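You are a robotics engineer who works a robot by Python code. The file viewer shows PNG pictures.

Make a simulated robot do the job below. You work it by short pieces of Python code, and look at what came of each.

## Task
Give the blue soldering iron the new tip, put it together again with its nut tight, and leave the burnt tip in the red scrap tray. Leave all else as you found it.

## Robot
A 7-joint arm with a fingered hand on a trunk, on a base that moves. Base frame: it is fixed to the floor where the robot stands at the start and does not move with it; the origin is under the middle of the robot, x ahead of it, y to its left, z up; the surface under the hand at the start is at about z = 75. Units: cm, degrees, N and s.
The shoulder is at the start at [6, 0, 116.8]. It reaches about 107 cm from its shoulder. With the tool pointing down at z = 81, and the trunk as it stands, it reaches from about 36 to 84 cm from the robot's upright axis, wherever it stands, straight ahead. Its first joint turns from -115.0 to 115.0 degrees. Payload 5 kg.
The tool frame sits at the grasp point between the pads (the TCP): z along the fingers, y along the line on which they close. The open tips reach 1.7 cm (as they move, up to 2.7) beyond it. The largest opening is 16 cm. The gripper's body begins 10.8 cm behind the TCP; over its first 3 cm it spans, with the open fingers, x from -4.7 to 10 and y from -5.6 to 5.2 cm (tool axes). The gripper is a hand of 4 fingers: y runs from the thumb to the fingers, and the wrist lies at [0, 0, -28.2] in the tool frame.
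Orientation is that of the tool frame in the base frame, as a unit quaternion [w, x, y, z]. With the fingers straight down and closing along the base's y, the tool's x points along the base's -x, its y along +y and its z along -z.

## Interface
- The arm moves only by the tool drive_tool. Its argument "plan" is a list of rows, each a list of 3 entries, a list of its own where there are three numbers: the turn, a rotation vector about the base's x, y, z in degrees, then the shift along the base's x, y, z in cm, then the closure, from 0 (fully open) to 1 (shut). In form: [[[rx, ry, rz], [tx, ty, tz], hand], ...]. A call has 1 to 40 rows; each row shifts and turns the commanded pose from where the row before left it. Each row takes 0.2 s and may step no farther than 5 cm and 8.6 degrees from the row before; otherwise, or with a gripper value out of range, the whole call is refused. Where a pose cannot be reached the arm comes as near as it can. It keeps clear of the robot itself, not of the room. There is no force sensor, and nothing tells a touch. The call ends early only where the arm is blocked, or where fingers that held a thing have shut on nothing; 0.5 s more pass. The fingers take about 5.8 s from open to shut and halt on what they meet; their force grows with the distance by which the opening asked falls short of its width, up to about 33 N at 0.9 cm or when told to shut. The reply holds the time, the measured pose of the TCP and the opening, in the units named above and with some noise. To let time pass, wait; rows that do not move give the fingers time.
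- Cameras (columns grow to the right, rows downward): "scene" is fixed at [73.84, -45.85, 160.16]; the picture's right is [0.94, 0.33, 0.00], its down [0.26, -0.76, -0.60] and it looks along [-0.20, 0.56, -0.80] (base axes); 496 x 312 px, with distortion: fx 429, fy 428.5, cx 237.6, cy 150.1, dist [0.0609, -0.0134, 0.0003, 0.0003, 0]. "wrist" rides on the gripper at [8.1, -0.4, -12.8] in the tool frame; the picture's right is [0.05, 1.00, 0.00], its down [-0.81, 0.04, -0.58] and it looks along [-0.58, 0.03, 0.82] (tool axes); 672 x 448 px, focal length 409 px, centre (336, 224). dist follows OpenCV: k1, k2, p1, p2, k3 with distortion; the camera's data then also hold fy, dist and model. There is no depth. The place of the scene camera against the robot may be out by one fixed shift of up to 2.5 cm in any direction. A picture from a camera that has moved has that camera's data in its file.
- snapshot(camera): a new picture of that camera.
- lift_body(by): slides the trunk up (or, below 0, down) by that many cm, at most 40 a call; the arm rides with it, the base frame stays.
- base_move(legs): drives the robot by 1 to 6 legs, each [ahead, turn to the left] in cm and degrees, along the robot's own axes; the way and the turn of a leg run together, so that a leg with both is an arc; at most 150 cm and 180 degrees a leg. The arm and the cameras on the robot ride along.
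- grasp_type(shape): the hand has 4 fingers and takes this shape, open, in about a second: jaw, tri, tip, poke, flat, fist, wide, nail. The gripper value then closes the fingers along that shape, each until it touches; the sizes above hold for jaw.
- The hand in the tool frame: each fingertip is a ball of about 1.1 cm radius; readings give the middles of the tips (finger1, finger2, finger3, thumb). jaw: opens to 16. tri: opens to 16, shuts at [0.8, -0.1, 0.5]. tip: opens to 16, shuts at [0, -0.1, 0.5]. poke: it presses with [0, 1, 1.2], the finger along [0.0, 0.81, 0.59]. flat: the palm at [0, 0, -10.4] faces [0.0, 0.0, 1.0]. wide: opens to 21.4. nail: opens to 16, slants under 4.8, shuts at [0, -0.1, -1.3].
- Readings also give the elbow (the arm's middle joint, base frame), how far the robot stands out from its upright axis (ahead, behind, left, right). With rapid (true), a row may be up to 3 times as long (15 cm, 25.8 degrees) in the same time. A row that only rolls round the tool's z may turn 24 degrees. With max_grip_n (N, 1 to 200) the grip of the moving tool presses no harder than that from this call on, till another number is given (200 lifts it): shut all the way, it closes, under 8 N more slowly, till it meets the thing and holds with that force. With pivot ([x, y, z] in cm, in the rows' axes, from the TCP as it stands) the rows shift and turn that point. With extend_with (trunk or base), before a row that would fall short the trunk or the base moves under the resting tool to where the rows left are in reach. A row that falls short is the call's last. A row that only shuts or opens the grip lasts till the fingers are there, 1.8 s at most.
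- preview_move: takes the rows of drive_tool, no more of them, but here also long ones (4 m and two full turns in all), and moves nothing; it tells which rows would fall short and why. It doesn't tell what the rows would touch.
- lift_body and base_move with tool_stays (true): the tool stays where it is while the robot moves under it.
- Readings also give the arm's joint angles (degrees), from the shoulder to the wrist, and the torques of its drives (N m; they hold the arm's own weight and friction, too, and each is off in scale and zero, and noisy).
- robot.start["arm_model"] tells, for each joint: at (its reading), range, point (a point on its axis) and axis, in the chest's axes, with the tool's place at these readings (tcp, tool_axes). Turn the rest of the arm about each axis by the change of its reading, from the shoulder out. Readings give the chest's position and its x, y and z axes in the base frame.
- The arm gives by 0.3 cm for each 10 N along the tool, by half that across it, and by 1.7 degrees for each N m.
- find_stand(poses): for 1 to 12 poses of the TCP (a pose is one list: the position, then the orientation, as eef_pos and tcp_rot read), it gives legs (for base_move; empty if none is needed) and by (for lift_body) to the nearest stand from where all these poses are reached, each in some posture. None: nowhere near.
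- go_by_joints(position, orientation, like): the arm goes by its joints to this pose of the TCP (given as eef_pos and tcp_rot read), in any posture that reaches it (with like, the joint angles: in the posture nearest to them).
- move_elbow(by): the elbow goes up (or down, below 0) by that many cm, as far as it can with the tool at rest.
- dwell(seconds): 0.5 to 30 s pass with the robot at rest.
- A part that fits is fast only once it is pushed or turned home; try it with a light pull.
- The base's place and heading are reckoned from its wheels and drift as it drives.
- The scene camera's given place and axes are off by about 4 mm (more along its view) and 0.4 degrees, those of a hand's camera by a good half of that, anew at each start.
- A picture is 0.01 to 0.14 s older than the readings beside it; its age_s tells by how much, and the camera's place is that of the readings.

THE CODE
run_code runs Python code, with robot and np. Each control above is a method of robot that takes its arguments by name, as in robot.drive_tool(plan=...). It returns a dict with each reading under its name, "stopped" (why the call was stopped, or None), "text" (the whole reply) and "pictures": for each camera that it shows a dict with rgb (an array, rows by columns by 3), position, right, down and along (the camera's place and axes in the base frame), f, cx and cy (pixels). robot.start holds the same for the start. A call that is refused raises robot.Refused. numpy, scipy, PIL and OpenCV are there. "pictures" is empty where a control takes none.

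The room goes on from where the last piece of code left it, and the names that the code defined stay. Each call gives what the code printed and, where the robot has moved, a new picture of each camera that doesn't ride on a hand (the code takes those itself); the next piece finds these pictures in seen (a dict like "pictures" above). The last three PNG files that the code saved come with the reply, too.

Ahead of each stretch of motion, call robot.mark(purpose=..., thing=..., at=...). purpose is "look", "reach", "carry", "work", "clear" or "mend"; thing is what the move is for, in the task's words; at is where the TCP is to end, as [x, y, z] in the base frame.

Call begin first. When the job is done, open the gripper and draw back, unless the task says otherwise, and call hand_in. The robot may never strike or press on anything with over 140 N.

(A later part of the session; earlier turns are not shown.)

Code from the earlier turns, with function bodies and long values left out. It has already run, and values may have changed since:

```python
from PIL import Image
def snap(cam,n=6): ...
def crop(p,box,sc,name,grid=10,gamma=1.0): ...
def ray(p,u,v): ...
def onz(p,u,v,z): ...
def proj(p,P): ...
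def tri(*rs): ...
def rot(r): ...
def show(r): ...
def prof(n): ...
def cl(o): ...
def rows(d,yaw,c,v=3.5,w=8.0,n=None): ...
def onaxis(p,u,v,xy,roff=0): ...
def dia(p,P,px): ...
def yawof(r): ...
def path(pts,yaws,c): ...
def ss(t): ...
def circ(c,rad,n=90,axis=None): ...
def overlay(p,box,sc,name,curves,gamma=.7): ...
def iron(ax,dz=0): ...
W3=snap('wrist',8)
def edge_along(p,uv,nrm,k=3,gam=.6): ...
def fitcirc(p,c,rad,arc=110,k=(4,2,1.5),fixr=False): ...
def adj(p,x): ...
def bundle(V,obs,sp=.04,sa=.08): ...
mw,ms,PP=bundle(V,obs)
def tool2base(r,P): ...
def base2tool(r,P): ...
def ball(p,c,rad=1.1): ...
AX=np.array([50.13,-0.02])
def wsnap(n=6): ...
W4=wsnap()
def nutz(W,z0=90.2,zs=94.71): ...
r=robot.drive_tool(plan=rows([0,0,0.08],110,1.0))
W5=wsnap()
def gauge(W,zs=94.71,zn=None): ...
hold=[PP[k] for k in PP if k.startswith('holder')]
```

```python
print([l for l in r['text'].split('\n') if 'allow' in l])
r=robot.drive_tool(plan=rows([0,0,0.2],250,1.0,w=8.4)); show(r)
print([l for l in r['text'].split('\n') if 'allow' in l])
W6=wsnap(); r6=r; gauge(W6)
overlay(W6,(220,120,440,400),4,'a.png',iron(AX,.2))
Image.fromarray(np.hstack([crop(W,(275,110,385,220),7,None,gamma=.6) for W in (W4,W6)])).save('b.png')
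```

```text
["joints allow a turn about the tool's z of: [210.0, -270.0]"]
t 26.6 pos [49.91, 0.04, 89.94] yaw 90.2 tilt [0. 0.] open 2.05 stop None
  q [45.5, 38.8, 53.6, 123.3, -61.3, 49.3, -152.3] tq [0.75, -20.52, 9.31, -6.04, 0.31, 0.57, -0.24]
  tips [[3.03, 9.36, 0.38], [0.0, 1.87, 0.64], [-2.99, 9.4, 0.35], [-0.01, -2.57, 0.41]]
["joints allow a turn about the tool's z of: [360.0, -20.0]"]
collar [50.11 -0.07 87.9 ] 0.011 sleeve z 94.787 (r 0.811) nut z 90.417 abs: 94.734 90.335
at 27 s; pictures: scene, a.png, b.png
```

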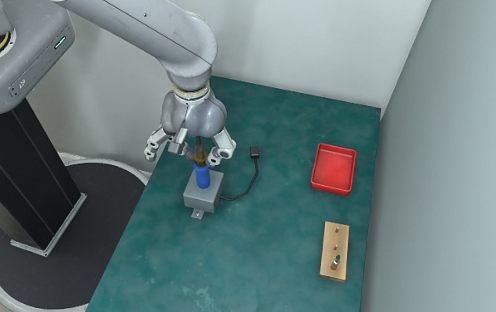

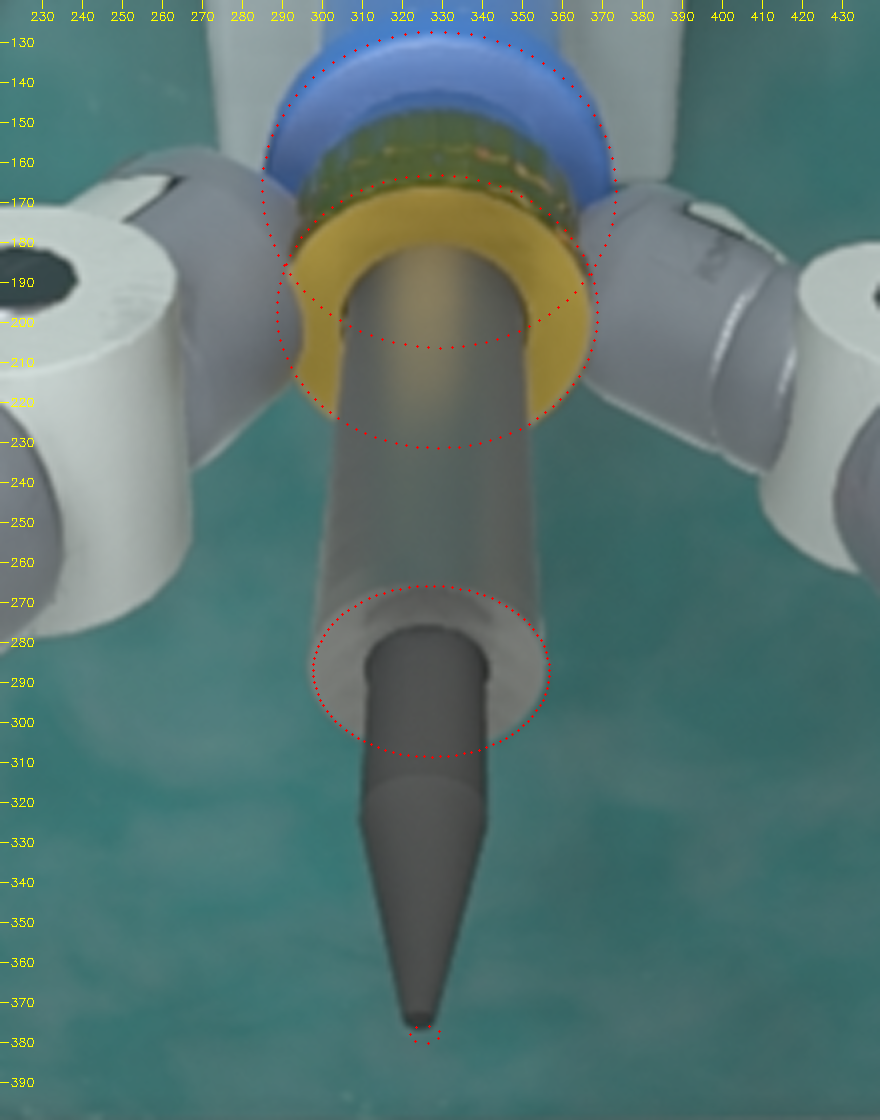

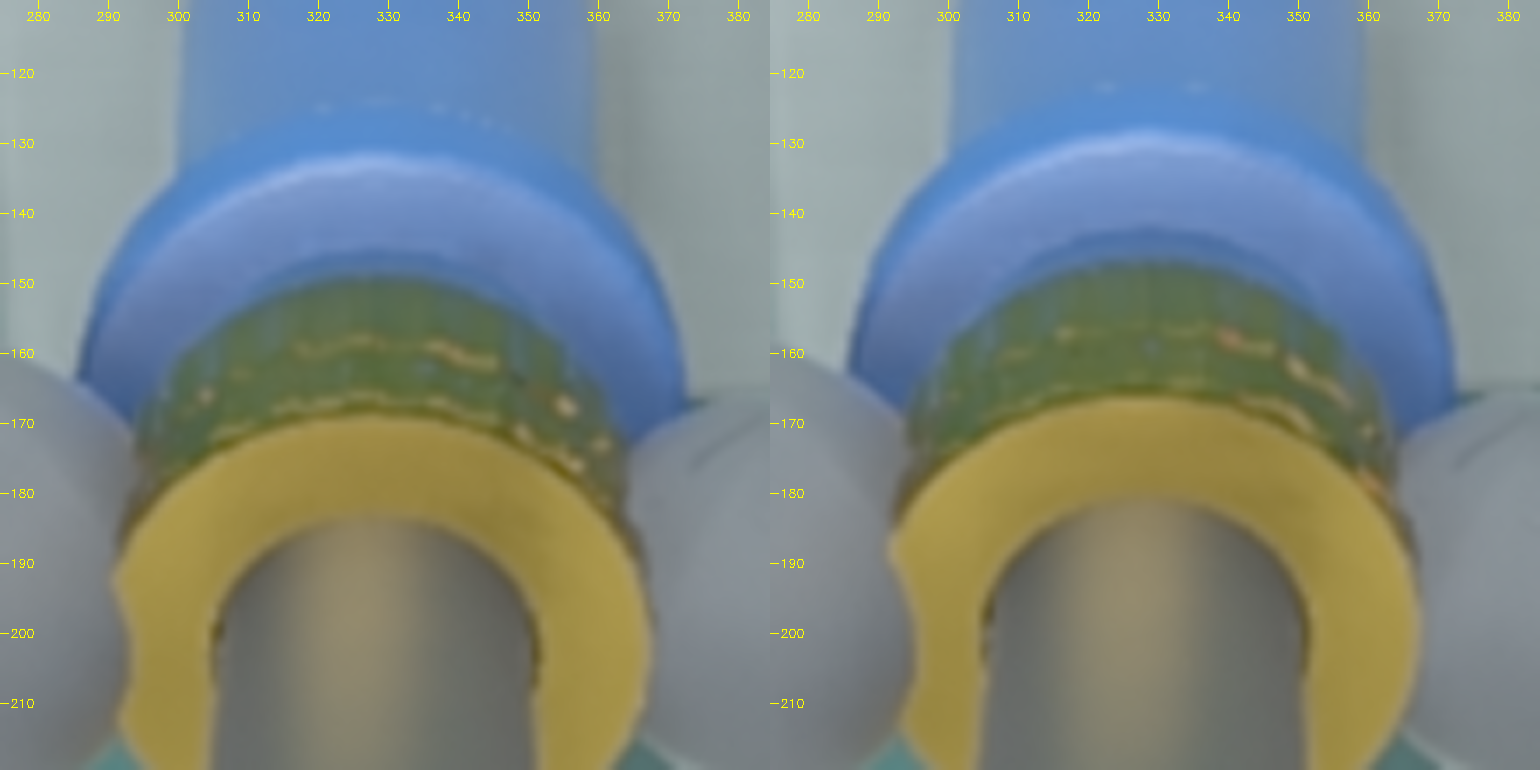

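```python
r=robot.drive_tool(plan=rows([0,0,0.3],0,1.0,n=2)); show(r)
W7=wsnap(); r7=r; gauge(W7,zn=90.45)
Image.fromarray(np.hstack([crop(W,(275,110,385,220),7,None,gamma=.6) for W in (W6,W7)])).save('b.png')
```

```text
t 27.2 pos [50.05, 0.13, 90.04] yaw 90.2 tilt [-0.    0.16] open 2.03 stop None
  q [45.7, 38.6, 53.8, 123.5, -61.1, 49.3, -152.5] tq [1.27, -21.37, 10.41, -6.1, 0.34, 0.98, -0.37]
  tips [[3.03, 9.36, 0.38], [0.0, 1.87, 0.64], [-2.99, 9.4, 0.35], [-0.01, -2.57, 0.41]]
collar [50.06 -0.14 87.9 ] 0.01 sleeve z 94.799 (r 0.808) nut z 90.477 abs: 94.677 90.290
at 27 s; pictures: scene, b.png
```

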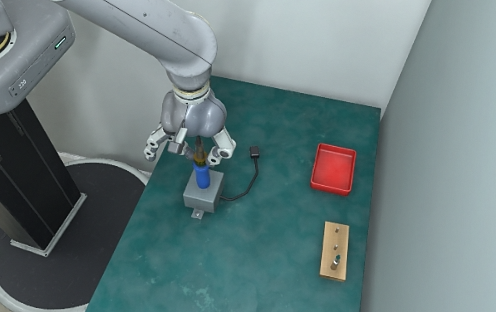

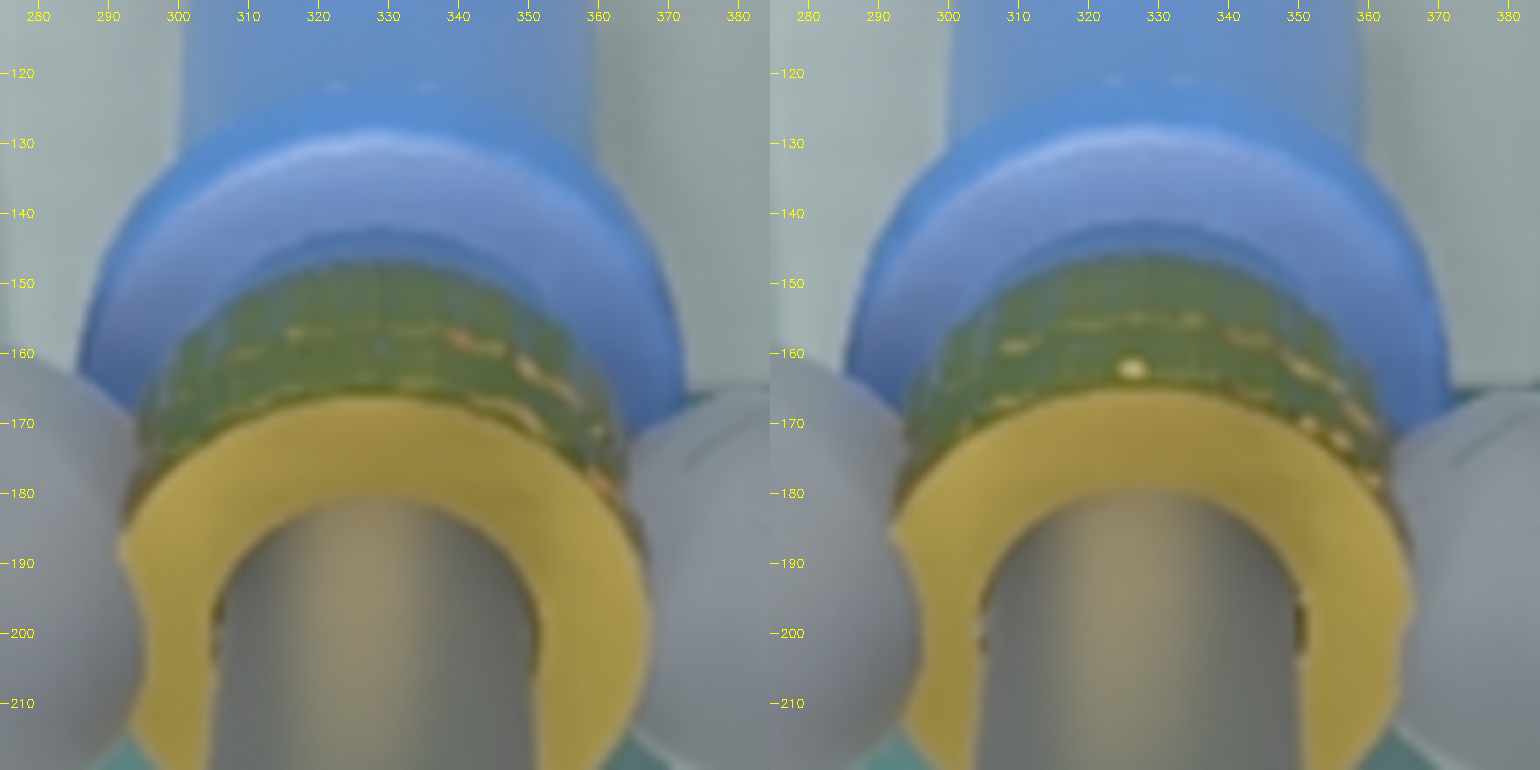

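```python
Z=[0,0,0]
def roll(a,c,w=22):
    n=int(np.ceil(abs(a)/w))+1; s=np.ones(n); s[0]=s[-1]=.5; s*=a/s.sum()
    return [[[0,0,float(x)],Z,c] for x in s]
robot.mark(purpose='work',thing='nut (wind the wrist back for the next turn)',at=[50.13,-0.02,90.0])
r=robot.drive_tool(plan=[[Z,Z,cl(4.4)]]+roll(-360,cl(4.4))); show(r)
print([l for l in r['text'].split('\n') if 'allow' in l])
W8=wsnap(); r8=r; gauge(W8,zn=90.35)
Image.fromarray(np.hstack([crop(W,(275,110,385,220),7,None,gamma=.6) for W in (W4,W8)])).save('b.png')
```

```text
t 32.3 pos [49.89, 0.08, 90.46] yaw 89.7 tilt [0.08 0.24] open 4.37 stop None
  q [-20.0, 27.0, -22.8, 123.3, 9.5, 38.3, 153.6] tq [0.22, -20.41, 0.7, -6.4, 0.05, -0.21, -0.23]
  tips [[3.01, 12.3, -1.26], [-0.01, 3.29, 0.72], [-3.01, 12.27, -1.27], [-0.04, -3.51, 0.39]]
["joints allow a turn about the tool's z of: [100.0, -360.0]"]
collar [50.08 -0.05 87.9 ] 0.008 sleeve z 94.837 (r 0.816) nut z 90.456 abs: 94.803 90.404
at 32 s; pictures: scene, b.png
```

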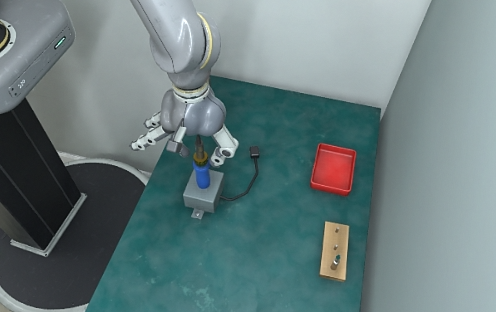

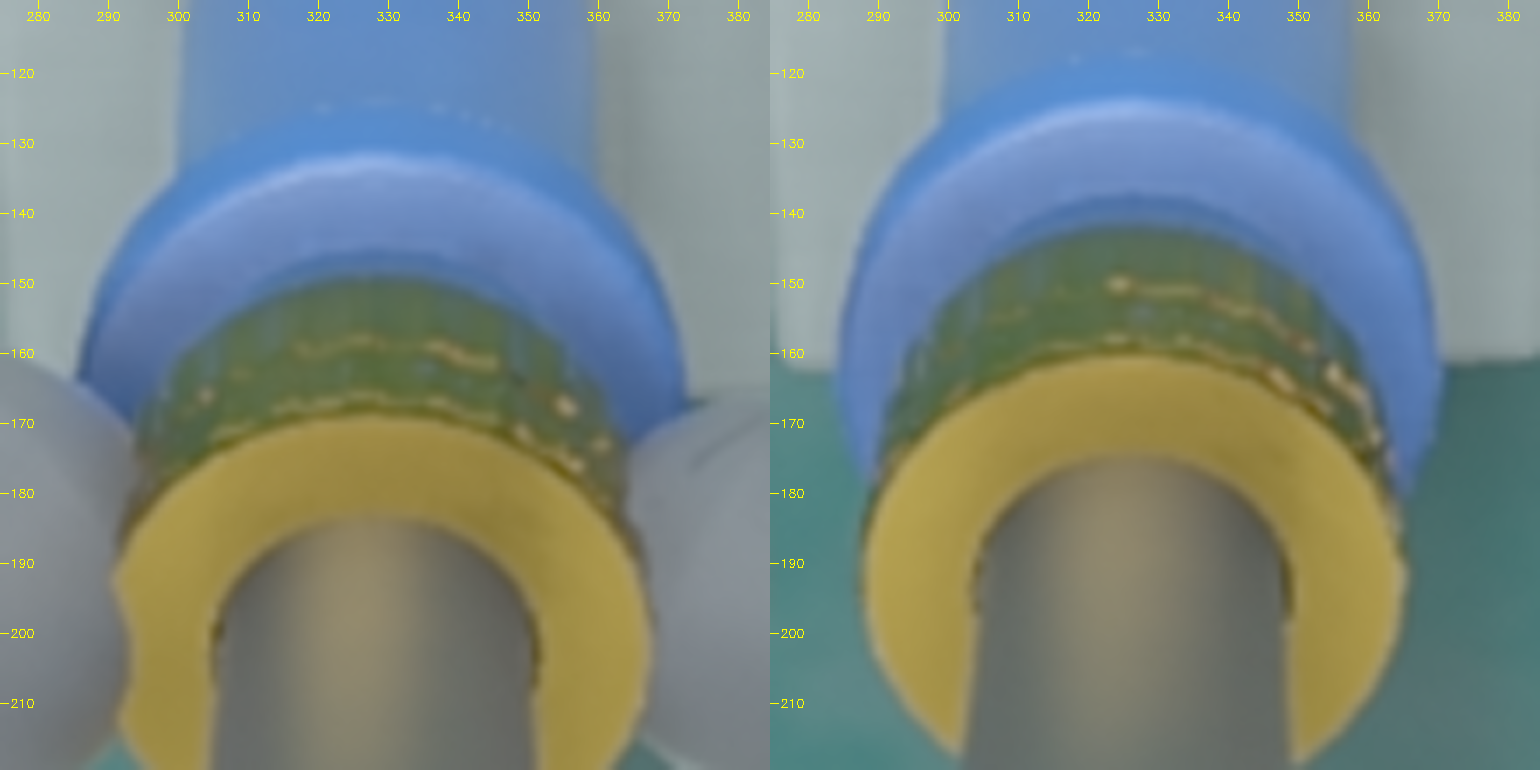

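```python
robot.mark(purpose='work',thing='nut (unscrew)',at=[50.13,-0.02,90.3])
r=robot.drive_tool(plan=[[Z,[0.1,-0.05,-0.55],cl(3.6)],[Z,Z,1.0]]); show(r)
r=robot.drive_tool(plan=roll(300,1.0,w=16)+rows([0,0,0.45],60,1.0,w=8.4)); show(r)
W9=wsnap(); r9=r; gauge(W9,zn=90.55)
Image.fromarray(np.hstack([crop(W,(275,110,385,220),7,None,gamma=.6) for W in (W8,W9)])).save('b.png')
```

```text
t 34.1 pos [50.05, -0.06, 89.95] yaw 90.1 tilt [-0.08  0.24] open 2.26 stop None
  q [-19.4, 27.8, -22.4, 123.2, 10.1, 37.7, 152.8] tq [0.22, -19.8, 0.29, -7.32, -0.05, 0.2, -0.39]
  tips [[3.07, 11.16, -0.2], [-0.07, 1.88, 0.62], [-2.97, 11.12, -0.36], [0.02, -2.35, 0.34]]
t 40.3 pos [50.15, -0.0, 90.13] yaw 90.3 tilt [-0.32 -0.  ] open 2.17 stop None
  q [46.7, 39.9, 55.1, 123.0, -62.8, 50.9, -152.3] tq [1.09, -20.6, 12.05, -5.73, 0.53, 0.84, -0.35]
  tips [[3.01, 10.84, -0.06], [-0.07, 1.88, 0.62], [-3.0, 9.57, 0.36], [0.03, -2.29, 0.34]]
collar [50.12 -0.21 87.9 ] 0.008 sleeve z 95.149 (r 0.782) nut z 91.399 abs: 94.964 91.125
at 40 s; pictures: scene, b.png
```

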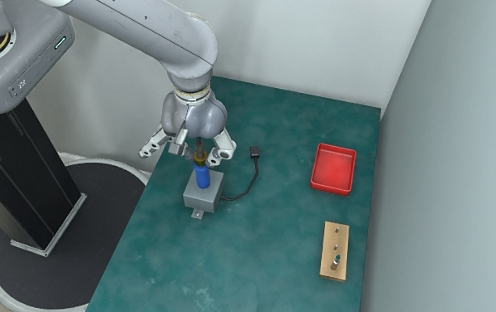

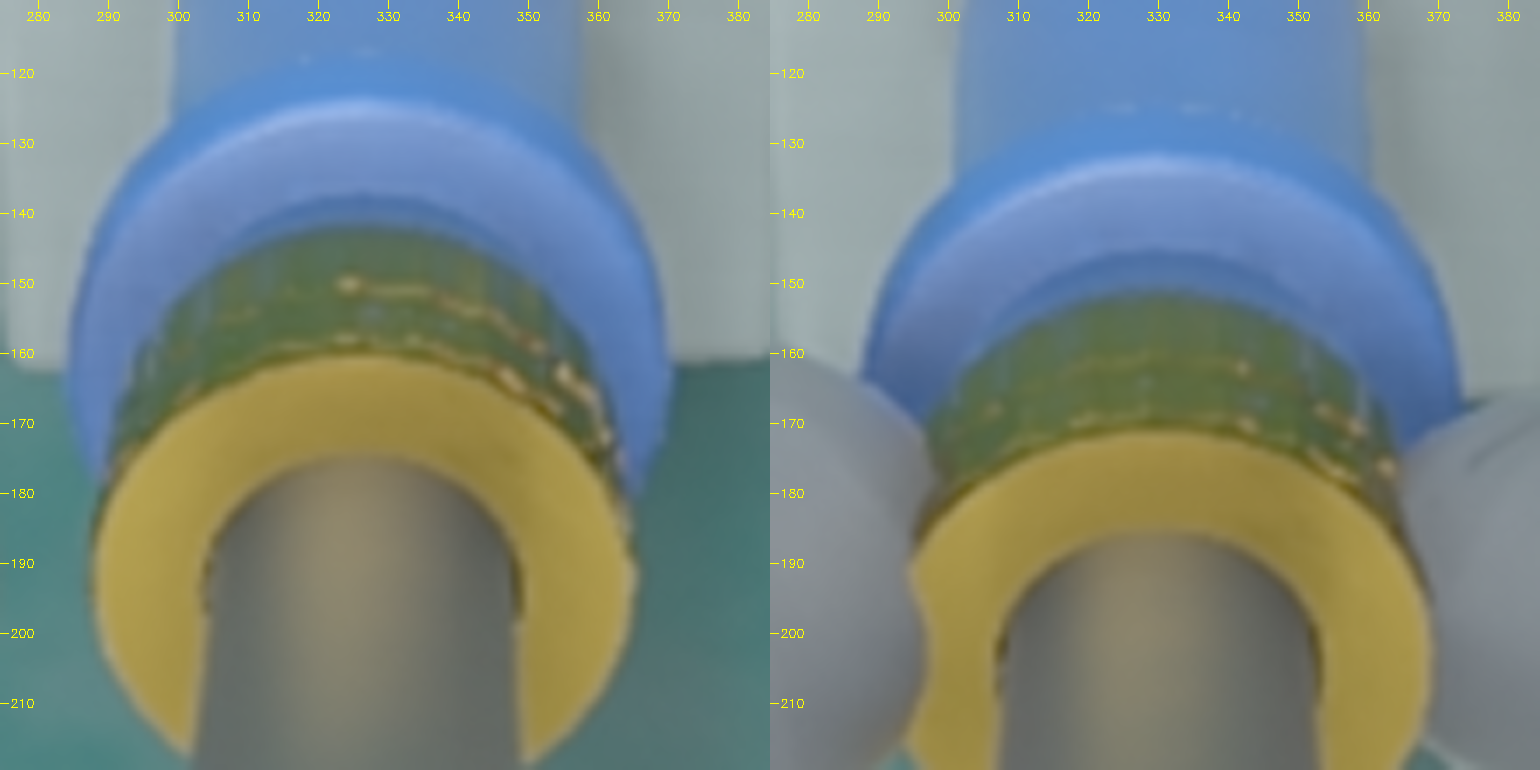

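```python
def gauge(W,zn=90.2,zs=94.71):
    cc,rc,e3=fitcirc(W,[*AX,87.8],1.72,arc=70,k=(5,2,1.5),fixr=True)
    cs,rs,e1=fitcirc(W,[*cc[:2],zs],.81,k=(5,2,1.5),fixr=True)
    cn,rn,e2=fitcirc(W,[*cs[:2],zn],1.42,arc=70,k=(3,1.5,1.2),fixr=True)
    a=onaxis(W,*proj(W,cs)[0],cc[:2])[2];b=onaxis(W,*proj(W,cn)[0],cs[:2])[2]
    print('collar',cc,'sleeve',cs,'sleeve z(collar) %.3f nut z(sleeve) %.3f'%(a,b),np.round([e3*100,e1*100,e2*100],1))
for W,z in ((W4,90.2),(W5,90.2),(W6,90.3),(W7,90.3),(W8,90.3),(W9,90.45)): gauge(W,z)
robot.mark(purpose='work',thing='nut (wind the wrist back for the next turn)',at=[50.13,-0.02,90.1])
r=robot.drive_tool(plan=[[Z,[0,0,-.3],1.0],[Z,Z,cl(4.2)]]+roll(-360,cl(4.2))); show(r)
W10=wsnap(); gauge(W10,90.45)
robot.mark(purpose='work',thing='nut (unscrew)',at=[50.13,-0.02,90.5])
r=robot.drive_tool(plan=[[Z,Z,1.0]]+roll(300,1.0,w=16)+rows([0,0,0.5],60,1.0,w=8.4)); show(r)
W11=wsnap(); r11=r; gauge(W11,zn=90.7)
Image.fromarray(np.hstack([crop(W,(275,110,385,220),7,None,gamma=.6) for W in (W10,W11)])).save('b.png')
```

```text
collar [50.09 -0.06 87.8 ] sleeve [50.13 -0.01 94.71] sleeve z(collar) 94.753 nut z(sleeve) 90.204 [0.8 1.  0.4]
collar [50.02 -0.04 87.8 ] sleeve [50.01 -0.07 94.71] sleeve z(collar) 94.731 nut z(sleeve) 90.198 [1.8 0.7 1.7]
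collar [50.11 -0.03 87.8 ] sleeve [50.16 -0.   94.71] sleeve z(collar) 94.742 nut z(sleeve) 90.328 [1.  0.5 0.4]
collar [50.06 -0.1  87.8 ] sleeve [50.11 -0.05 94.71] sleeve z(collar) 94.757 nut z(sleeve) 90.314 [1.  1.  0.5]
collar [50.08 -0.01 87.8 ] sleeve [50.11  0.06 94.71] sleeve z(collar) 94.792 nut z(sleeve) 90.257 [0.7 1.1 0.5]
collar [50.12 -0.17 87.8 ] sleeve [50.17 -0.09 94.71] sleeve z(collar) 94.791 nut z(sleeve) 90.374 [0.9 1.2 0.4]
t 45.4 pos [50.02, -0.01, 90.02] yaw 89.5 tilt [0.   0.32] open 4.29 stop None
  q [-19.5, 27.5, -22.4, 123.3, 9.9, 37.8, 153.3] tq [1.05, -19.8, 0.89, -7.01, 0.07, -0.1, -0.2]
  tips [[3.05, 12.44, -1.56], [-0.03, 3.13, 0.64], [-3.02, 12.51, -1.51], [0.01, -3.37, 0.47]]
collar [50.15  0.01 87.8 ] sleeve [50.19  0.01 94.71] sleeve z(collar) 94.710 nut z(sleeve) 90.473 [1.1 1.3 0.5]
t 52.8 pos [50.08, 0.02, 90.29] yaw 90.0 tilt [-0.32  0.32] open 2.33 stop None
  q [47.1, 39.7, 55.6, 122.9, -62.4, 51.2, -152.5] tq [0.6, -22.34, 11.95, -9.08, -0.02, -0.2, -0.36]
  tips [[3.02, 9.49, 0.41], [-0.02, 1.86, 0.64], [-2.94, 9.57, 0.51], [0.01, -2.46, 0.31]]
collar [50.17 -0.05 87.8 ] sleeve [50.2  -0.   94.71] sleeve z(collar) 94.754 nut z(sleeve) 90.560 [1.  0.9 0.6]
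at 53 s; pictures: scene, b.png
```

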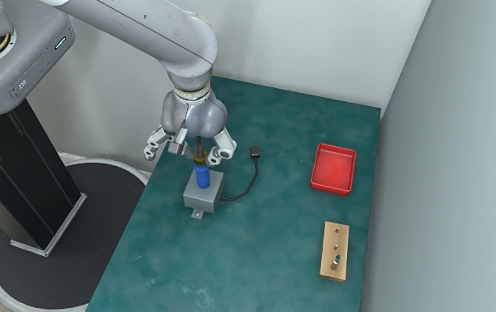

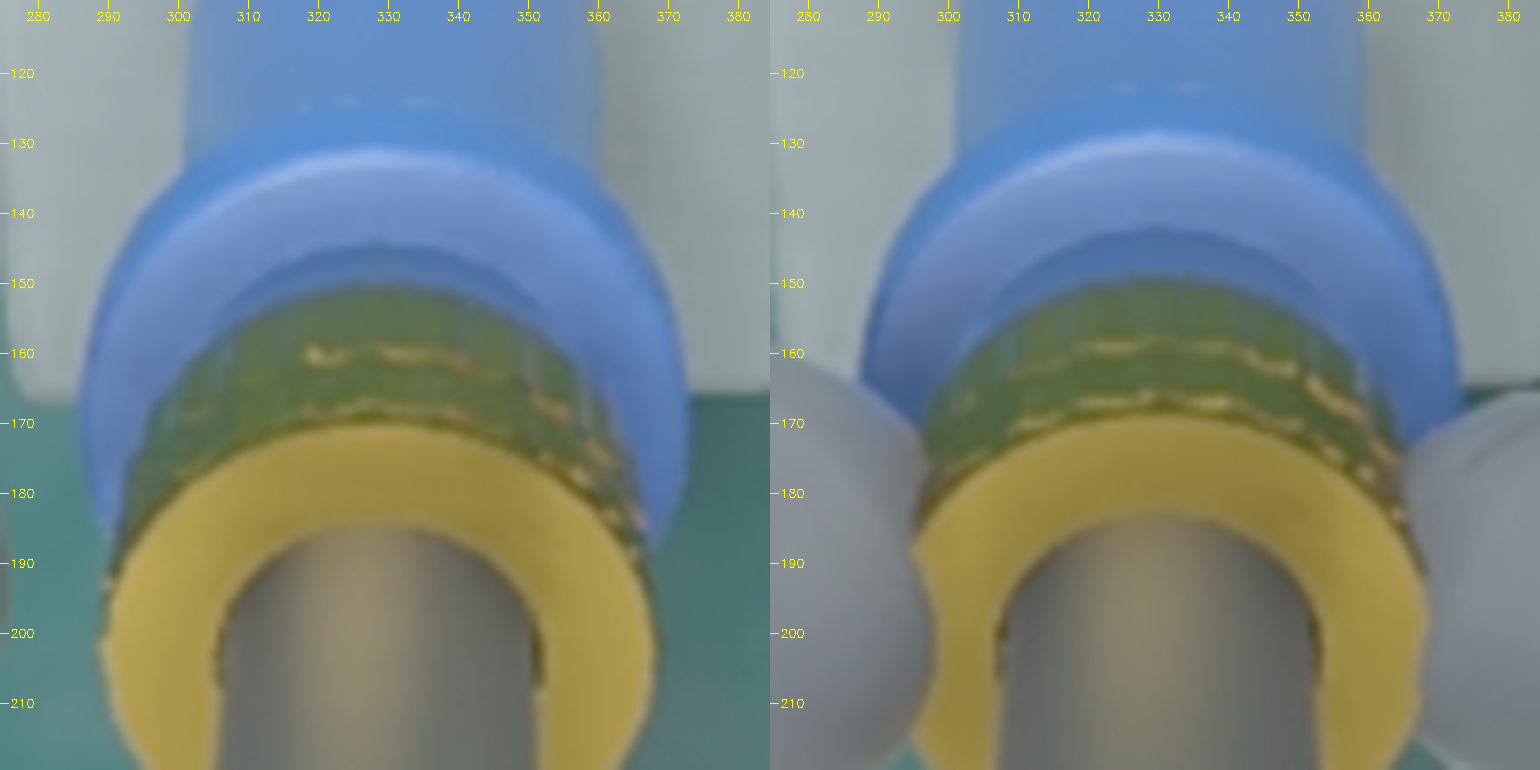

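```python
robot.mark(purpose='work',thing='nut (wind the wrist back for the next turn)',at=[50.13,-0.02,90.2])
r=robot.drive_tool(plan=[[Z,[0,0,-.4],1.0],[Z,Z,cl(4.2)]]+roll(-360,cl(4.2))); show(r)
W12=wsnap(); gauge(W12,90.55)
robot.mark(purpose='work',thing='nut (unscrew)',at=[50.13,-0.02,90.7])
r=robot.drive_tool(plan=[[Z,Z,1.0]]+roll(300,1.0,w=16)+rows([0,0,0.55],60,1.0,w=8.4)); show(r)
W13=wsnap(); r13=r; gauge(W13,zn=90.8)
Image.fromarray(np.hstack([crop(W,(275,110,385,220),7,None,gamma=.6) for W in (W12,W13)])).save('b.png')
```

```text
t 58.0 pos [50.06, -0.09, 90.15] yaw 89.7 tilt [0.08 0.24] open 4.31 stop None
  q [-18.2, 27.2, -20.8, 123.2, 8.4, 37.7, 154.7] tq [0.62, -19.98, 0.42, -6.51, 0.29, -0.23, -0.42]
  tips [[3.08, 12.46, -1.47], [0.03, 3.1, 0.59], [-3.01, 12.23, -1.31], [0.0, -3.46, 0.37]]
collar [50.15 -0.11 87.8 ] sleeve [50.19 -0.11 94.71] sleeve z(collar) 94.712 nut z(sleeve) 90.575 [0.7 1.4 0.6]
t 65.4 pos [50.1, -0.08, 90.42] yaw 89.8 tilt [-0.16 -0.16] open 2.19 stop None
  q [47.0, 39.7, 55.7, 123.1, -63.1, 51.2, -151.6] tq [0.74, -21.74, 11.52, -9.06, -0.06, 0.12, -0.2]
  tips [[2.96, 9.52, 0.5], [0.0, 1.88, 0.59], [-3.06, 9.6, 0.41], [0.04, -2.38, 0.39]]
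collar [50.09  0.04 87.8 ] sleeve [50.13  0.1  94.71] sleeve z(collar) 94.776 nut z(sleeve) 90.635 [0.6 0.8 0.6]
at 65 s; pictures: scene, b.png
```

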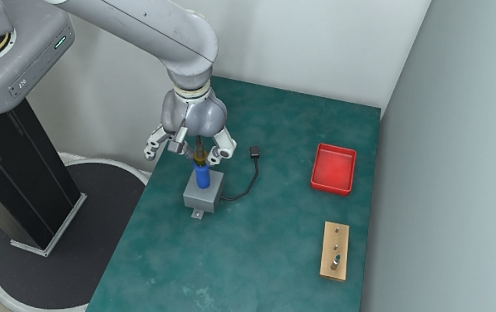

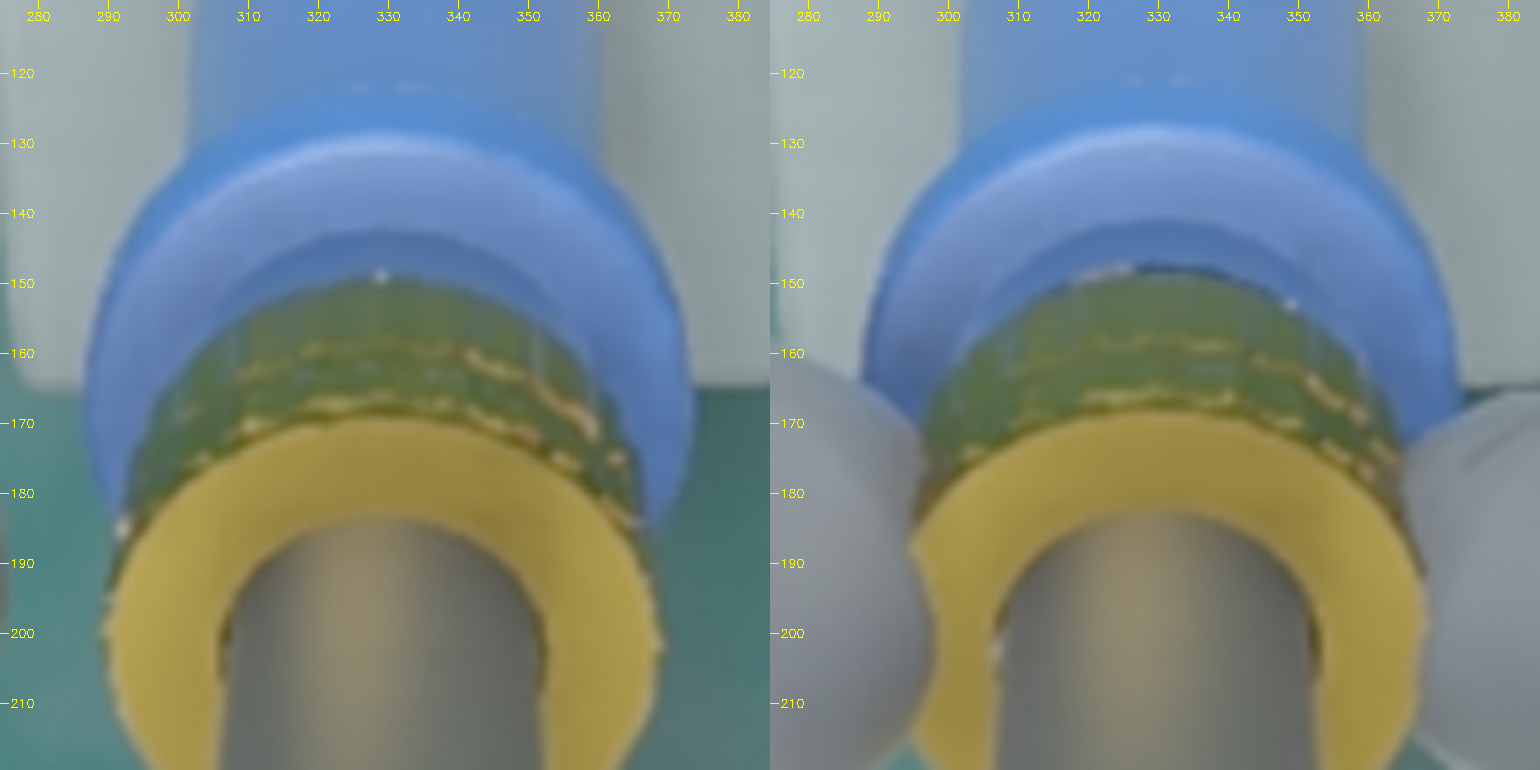

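```python
robot.mark(purpose='work',thing='nut (wind the wrist back for the next turn)',at=[50.13,-0.02,90.3])
r=robot.drive_tool(plan=[[Z,[0,0,-.42],1.0],[Z,Z,cl(4.2)]]+roll(-400,cl(4.2))); show(r)
W14=wsnap(); gauge(W14,90.68)
robot.mark(purpose='work',thing='nut (unscrew)',at=[50.13,-0.02,90.85])
r=robot.drive_tool(plan=[[Z,Z,1.0]]+roll(340,1.0,w=16)+rows([0,0,0.55],60,1.0,w=8.4)); show(r)
W15=wsnap(); r15=r; gauge(W15,zn=90.9)
Image.fromarray(np.hstack([crop(W,(275,110,385,220),7,None,gamma=.6) for W in (W14,W15)])).save('b.png')
```

```text
t 71.2 pos [50.08, -0.08, 90.47] yaw 49.5 tilt [ 0.15 -0.06] open 4.16 stop None
  q [-41.0, 34.9, -47.8, 123.3, 30.1, 45.8, 172.7] tq [1.1, -18.79, -2.89, -6.92, 0.3, -0.06, -0.14]
  tips [[3.07, 12.45, -1.53], [-0.06, 3.1, 0.56], [-2.96, 12.45, -1.52], [-0.02, -3.35, 0.39]]
collar [50.07 -0.17 87.8 ] sleeve [50.13 -0.15 94.71] sleeve z(collar) 94.770 nut z(sleeve) 90.622 [1.1 1.1 0.7]
t 79.3 pos [50.05, -0.05, 90.94] yaw 89.8 tilt [ 0.08 -0.08] open 2.33 stop None
  q [39.3, 33.0, 45.6, 123.2, -50.1, 45.2, -158.7] tq [0.45, -19.01, 8.7, -7.75, 0.29, 0.02, -0.29]
  tips [[2.99, 9.38, 0.4], [0.03, 1.94, 0.55], [-2.97, 9.44, 0.57], [0.03, -2.28, 0.27]]
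collar [50.12  0.04 87.8 ] sleeve [50.09  0.16 94.71] sleeve z(collar) 94.846 nut z(sleeve) 91.127 [0.9 0.8 0.5]
at 79 s; pictures: scene, b.png
```

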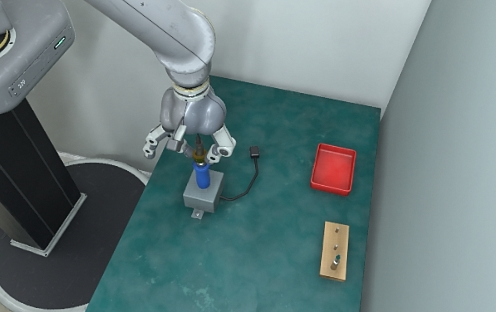

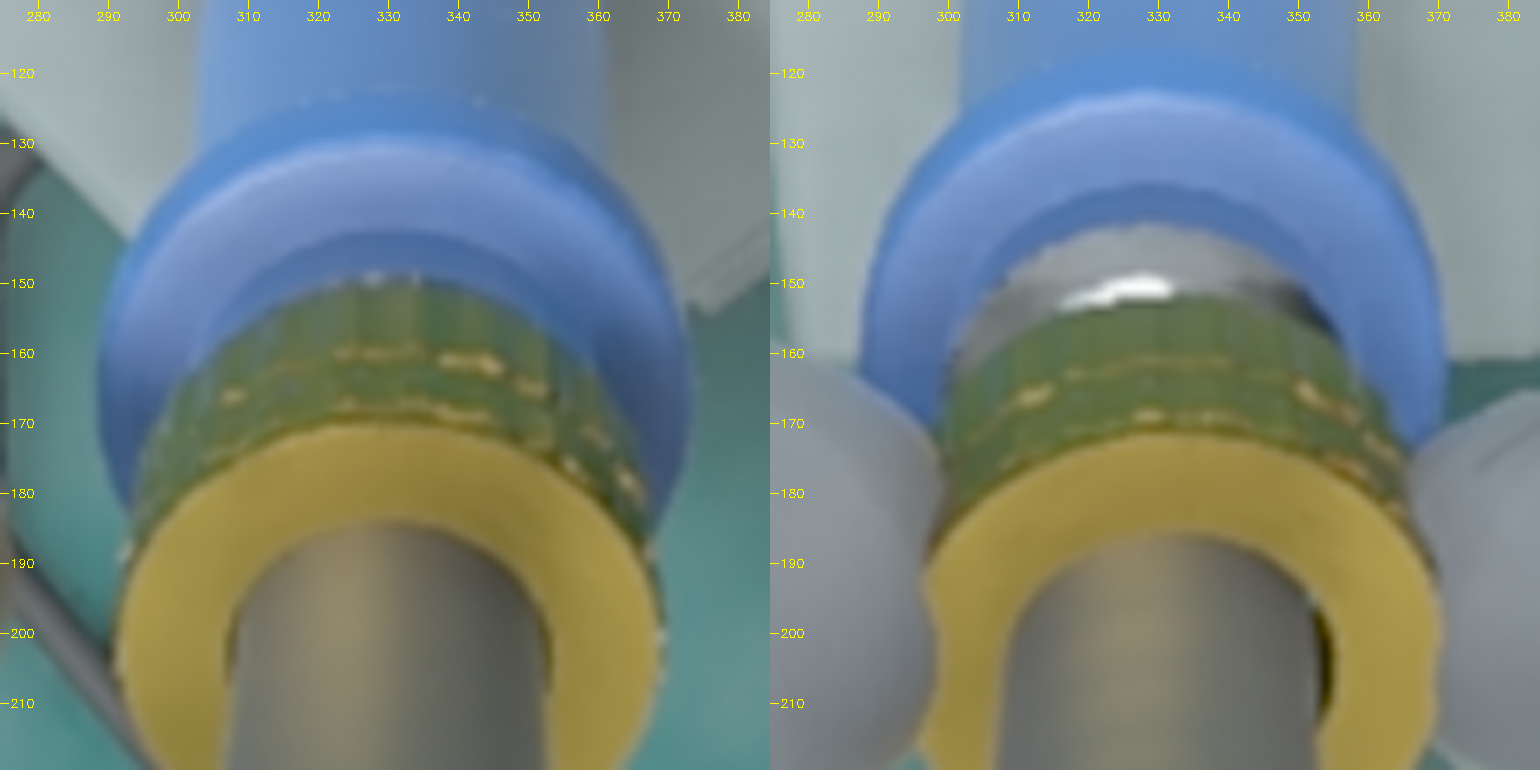

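```python
robot.mark(purpose='carry',thing='nut',at=[50.13,-0.1,96.5])
r=robot.drive_tool(plan=[[Z,[0.08,-0.07,0.3],1.0]]+rows([0,0,5.2],0,1.0,n=8)); show(r)
W16=wsnap(); r16=r; S16=snap('scene',6)
overlay(W16,(240,60,420,280),5,'a.png',iron(AX,.2))
crop(S16,(165,105,235,205),10,'b.png',gamma=.8)
```

```text
t 81.6 pos [50.19, -0.19, 96.27] yaw 89.5 tilt [ 0.16 -0.  ] open 2.34 stop None
  q [44.7, 27.1, 51.7, 121.9, -44.4, 52.1, -166.8] tq [0.23, -16.81, 7.77, -8.23, 0.15, -0.1, -0.24]
  tips [[2.99, 9.38, 0.4], [0.03, 1.94, 0.55], [-2.97, 9.44, 0.57], [0.08, -2.38, 0.31]]
at 82 s; pictures: scene, a.png, b.png
```

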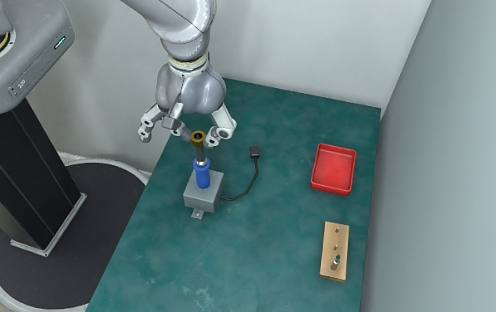

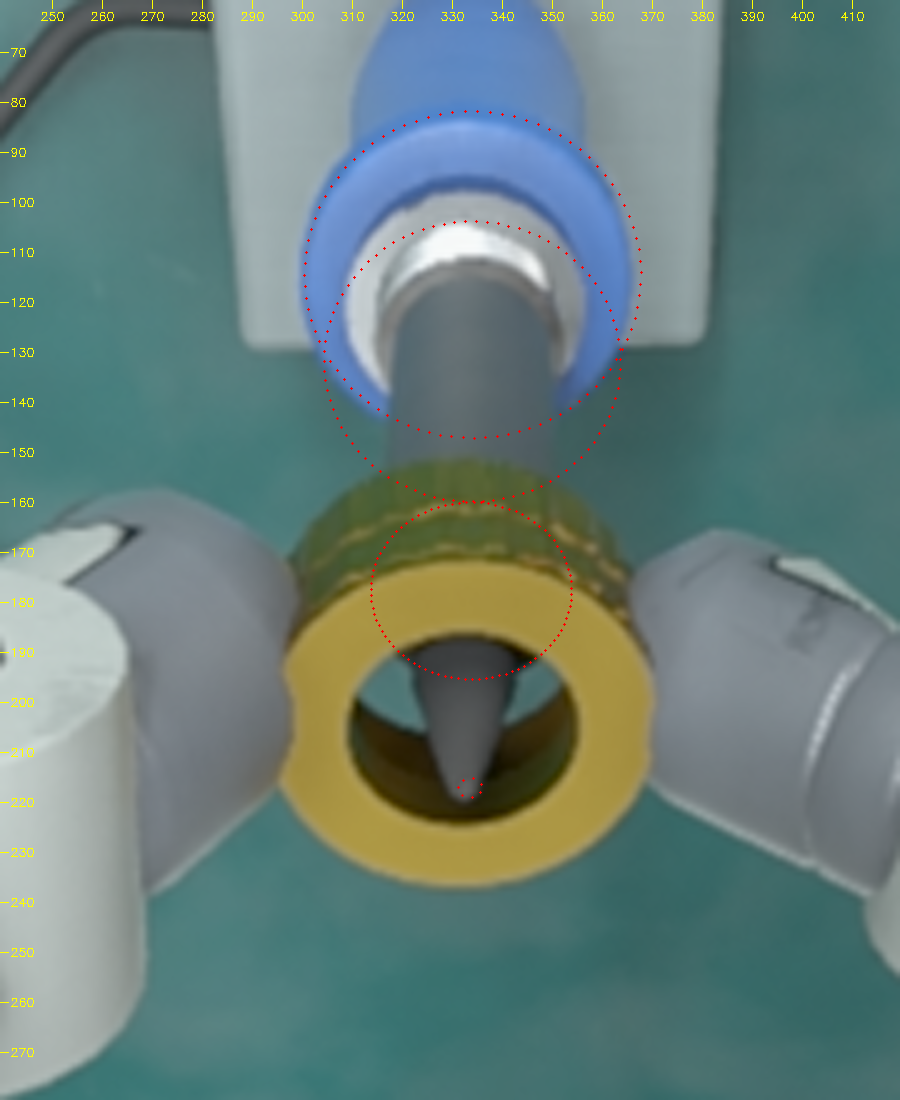

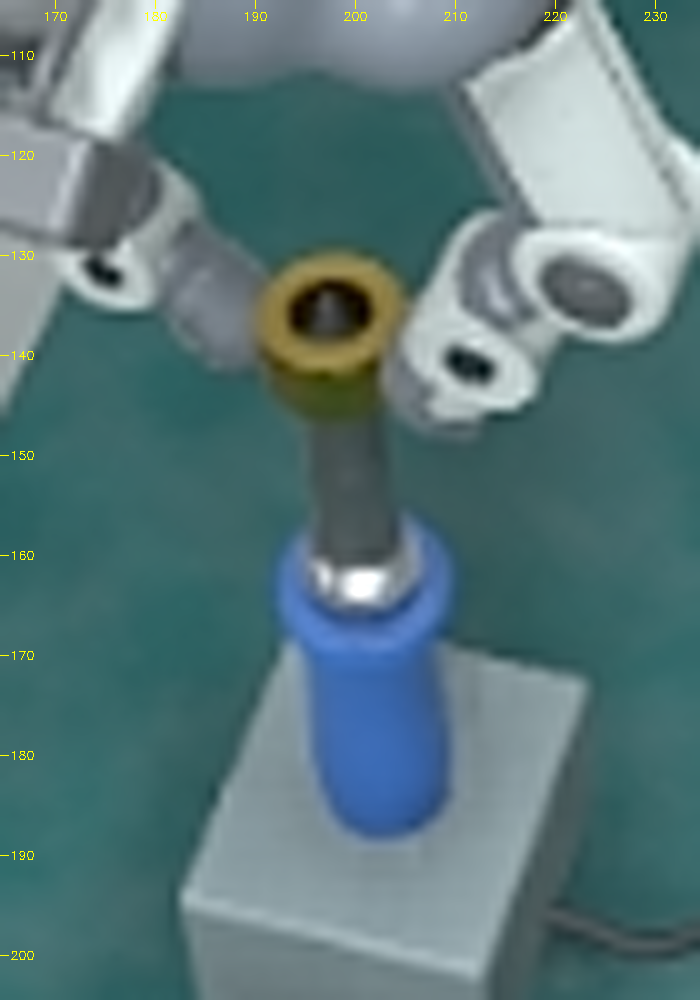

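```python
from scipy.ndimage import gaussian_filter1d as gf
def flow(way,yaw,c,v=3.6,sm=1.2,ys=(0.1,0.85)):
    # smooth path through waypoints (absolute), eased in and out
    way=np.array(way,float); L=np.r_[0,np.cumsum(np.linalg.norm(np.diff(way,axis=0),axis=1))]
    s=np.linspace(0,L[-1],int(L[-1]/.05)+1); P=np.stack([np.interp(s,L,way[:,i]) for i in range(3)],1)
    m=len(P)-1; E=np.vstack([2*P[0]-P[:0:-1],P,2*P[-1]-P[-2::-1]]); P=gf(E,sm/.05,axis=0)[m:2*m+1]
    n=int(np.ceil(max(1.4*L[-1]/v,1.5*abs(yaw)/8.3/(ys[1]-ys[0]),3))); t=np.linspace(0,1,n+1); u=(.2*t+.8*ss(t))*L[-1]
    Q=np.stack([np.interp(u,s,P[:,i]) for i in range(3)],1)
    return path(Q,yaw*ss((t-ys[0])/(ys[1]-ys[0])),c)
p=np.array([50.15,-0.12,96.35])
robot.mark(purpose='carry',thing='nut',at=[61,-19,76.7])
r=robot.drive_tool(plan=flow([p,[50.15,-0.12,101.5],[57.5,-13,100.8],[61,-19,93],[61,-19,77.6]],-45,1.0)); show(r)
W17=wsnap(); r17=r; S17=snap('scene',6)
crop(W17,(240,120,420,280),5,'a.png',gamma=.7)
```

```text
t 85.5 pos [60.91, -19.04, 77.7] yaw 44.9 tilt [-0.24  0.27] open 2.34 stop None
  q [42.9, 59.5, 32.7, 93.4, -57.4, 48.1, -135.4] tq [0.37, -29.14, 9.32, -5.63, 0.25, -0.11, -0.25]
  tips [[2.99, 9.38, 0.4], [0.03, 1.94, 0.55], [-2.97, 9.44, 0.57], [0.08, -2.38, 0.31]]
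at 86 s; pictures: scene, a.png
```

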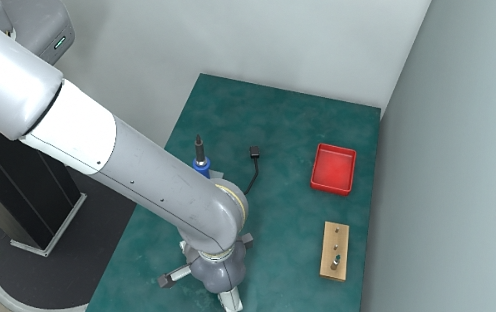

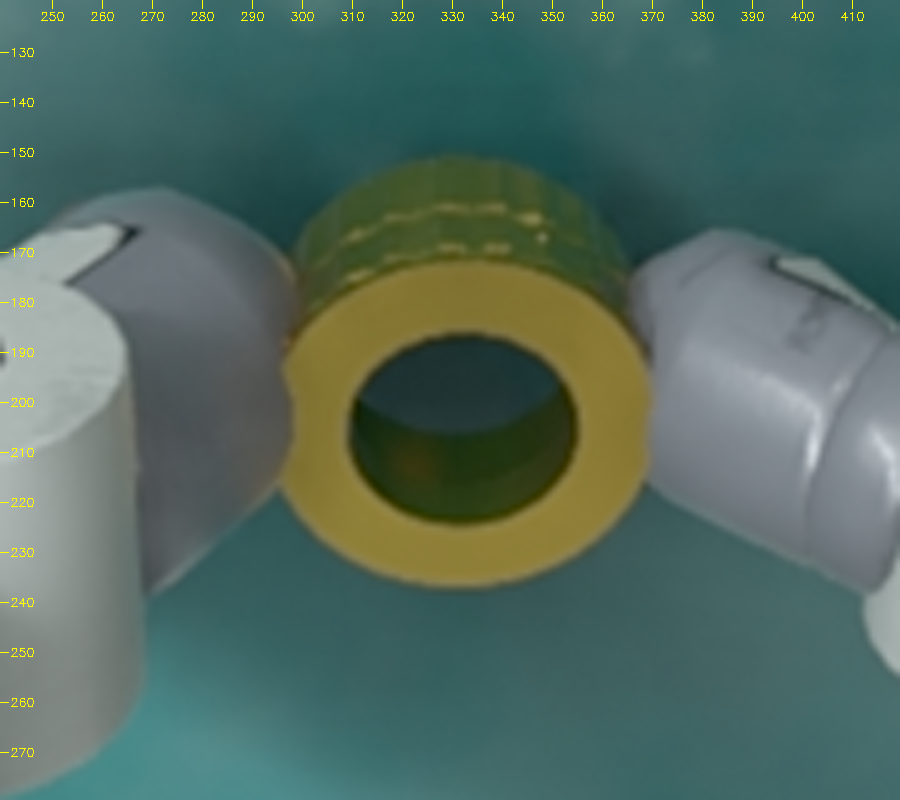

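```python
r=robot.drive_tool(plan=rows([0,0,-1.2],0,1.0,n=4)); show(r)
W18=wsnap()
robot.mark(purpose='clear',thing='nut',at=[61,-19,76.6])
r=robot.drive_tool(plan=[[Z,Z,cl(3.8)]]); show(r)
W19=wsnap(); r19=r
Image.fromarray(np.hstack([crop(W,(250,120,410,270),5,None,gamma=.6) for W in (W18,W19)])).save('b.png')
```

```text
t 86.6 pos [61.05, -18.99, 76.73] yaw 44.7 tilt [ 0.15 -0.06] open 2.37 stop None
  q [42.4, 60.3, 32.1, 93.1, -57.8, 47.0, -134.4] tq [-0.17, -23.76, 7.83, -5.03, -0.07, -0.93, -0.26]
  tips [[2.99, 9.38, 0.4], [0.03, 1.94, 0.55], [-2.97, 9.44, 0.57], [0.07, -2.22, 0.35]]
t 88.1 pos [61.17, -19.13, 76.74] yaw 44.9 tilt [ 0.3  -0.12] open 3.95 stop None
  q [42.4, 60.3, 32.1, 93.1, -57.9, 46.6, -134.2] tq [-0.25, -23.2, 7.9, -3.04, 0.77, 0.56, -0.25]
  tips [[2.93, 12.17, -1.35], [-0.02, 2.37, 0.39], [-3.04, 12.1, -1.16], [0.03, -3.24, 0.3]]
at 88 s; pictures: scene, b.png
```

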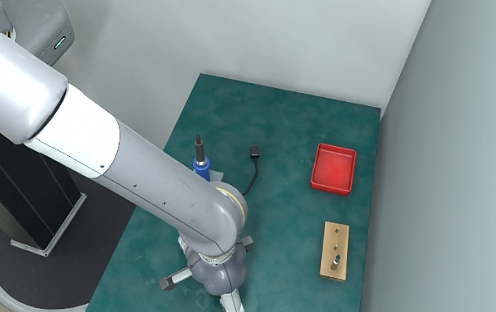

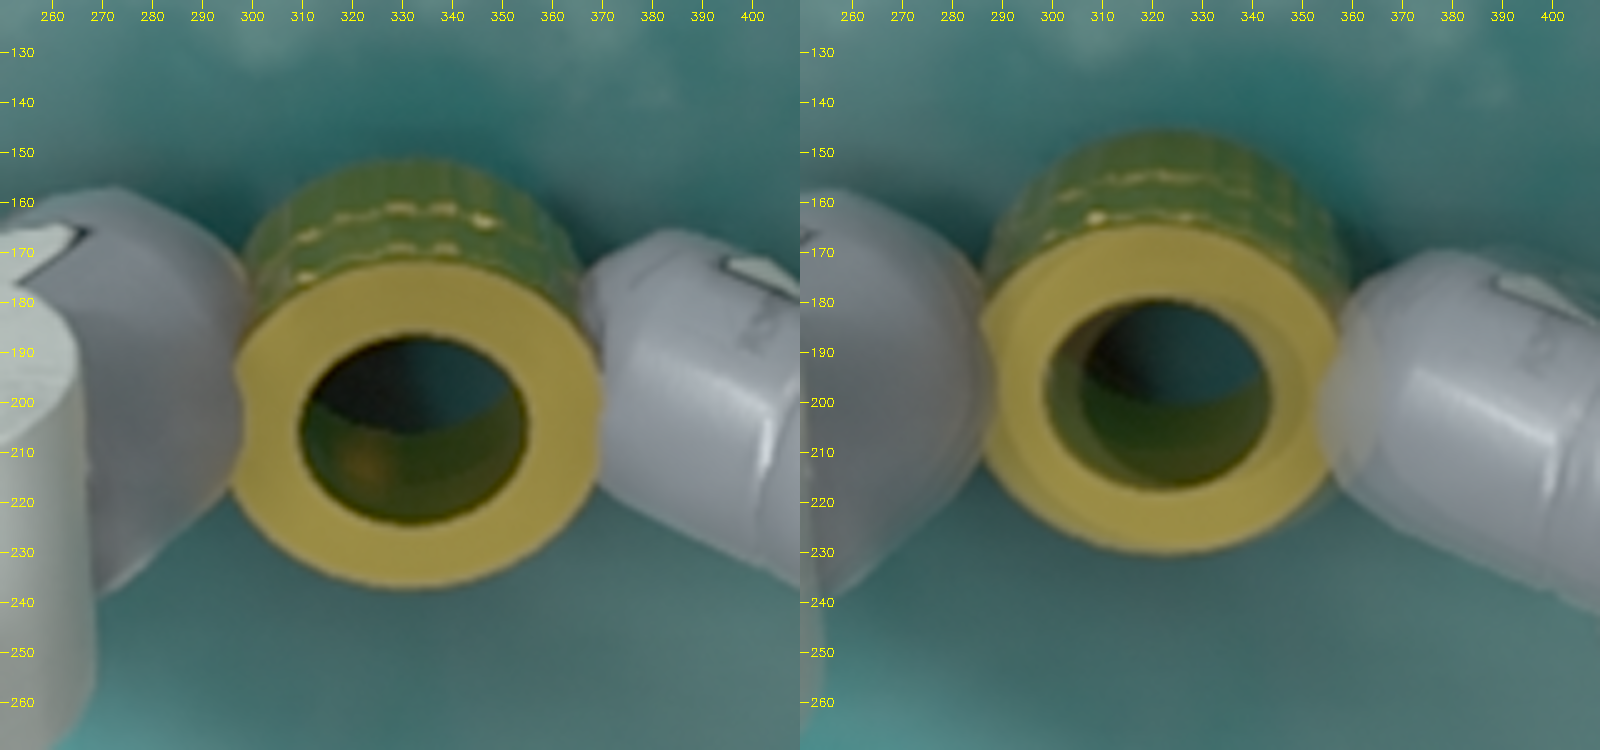

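```python
robot.mark(purpose='clear',thing='nut',at=[61,-19,80])
r=robot.drive_tool(plan=[[Z,[0,0,.2],cl(4.3)]]*4+[[Z,[0,0,.6],cl(4.3)],[Z,[0,0,1.2],cl(4.3)],[Z,[0,0,1.0],cl(4.3)]]); show(r)
W20=wsnap(); r20=r
crop(W20,(200,80,460,280),5,'a.png',gamma=.7)
```

```text
t 90.2 pos [61.03, -18.99, 79.99] yaw 44.8 tilt [0. 0.] open 4.19 stop None
  q [43.6, 56.8, 33.8, 94.4, -56.3, 49.7, -136.6] tq [0.91, -27.45, 9.86, -6.96, 0.33, 0.03, -0.29]
  tips [[3.0, 12.39, -1.46], [0.03, 3.16, 0.73], [-3.07, 12.43, -1.51], [-0.01, -3.34, 0.46]]
at 90 s; pictures: scene, a.png
```

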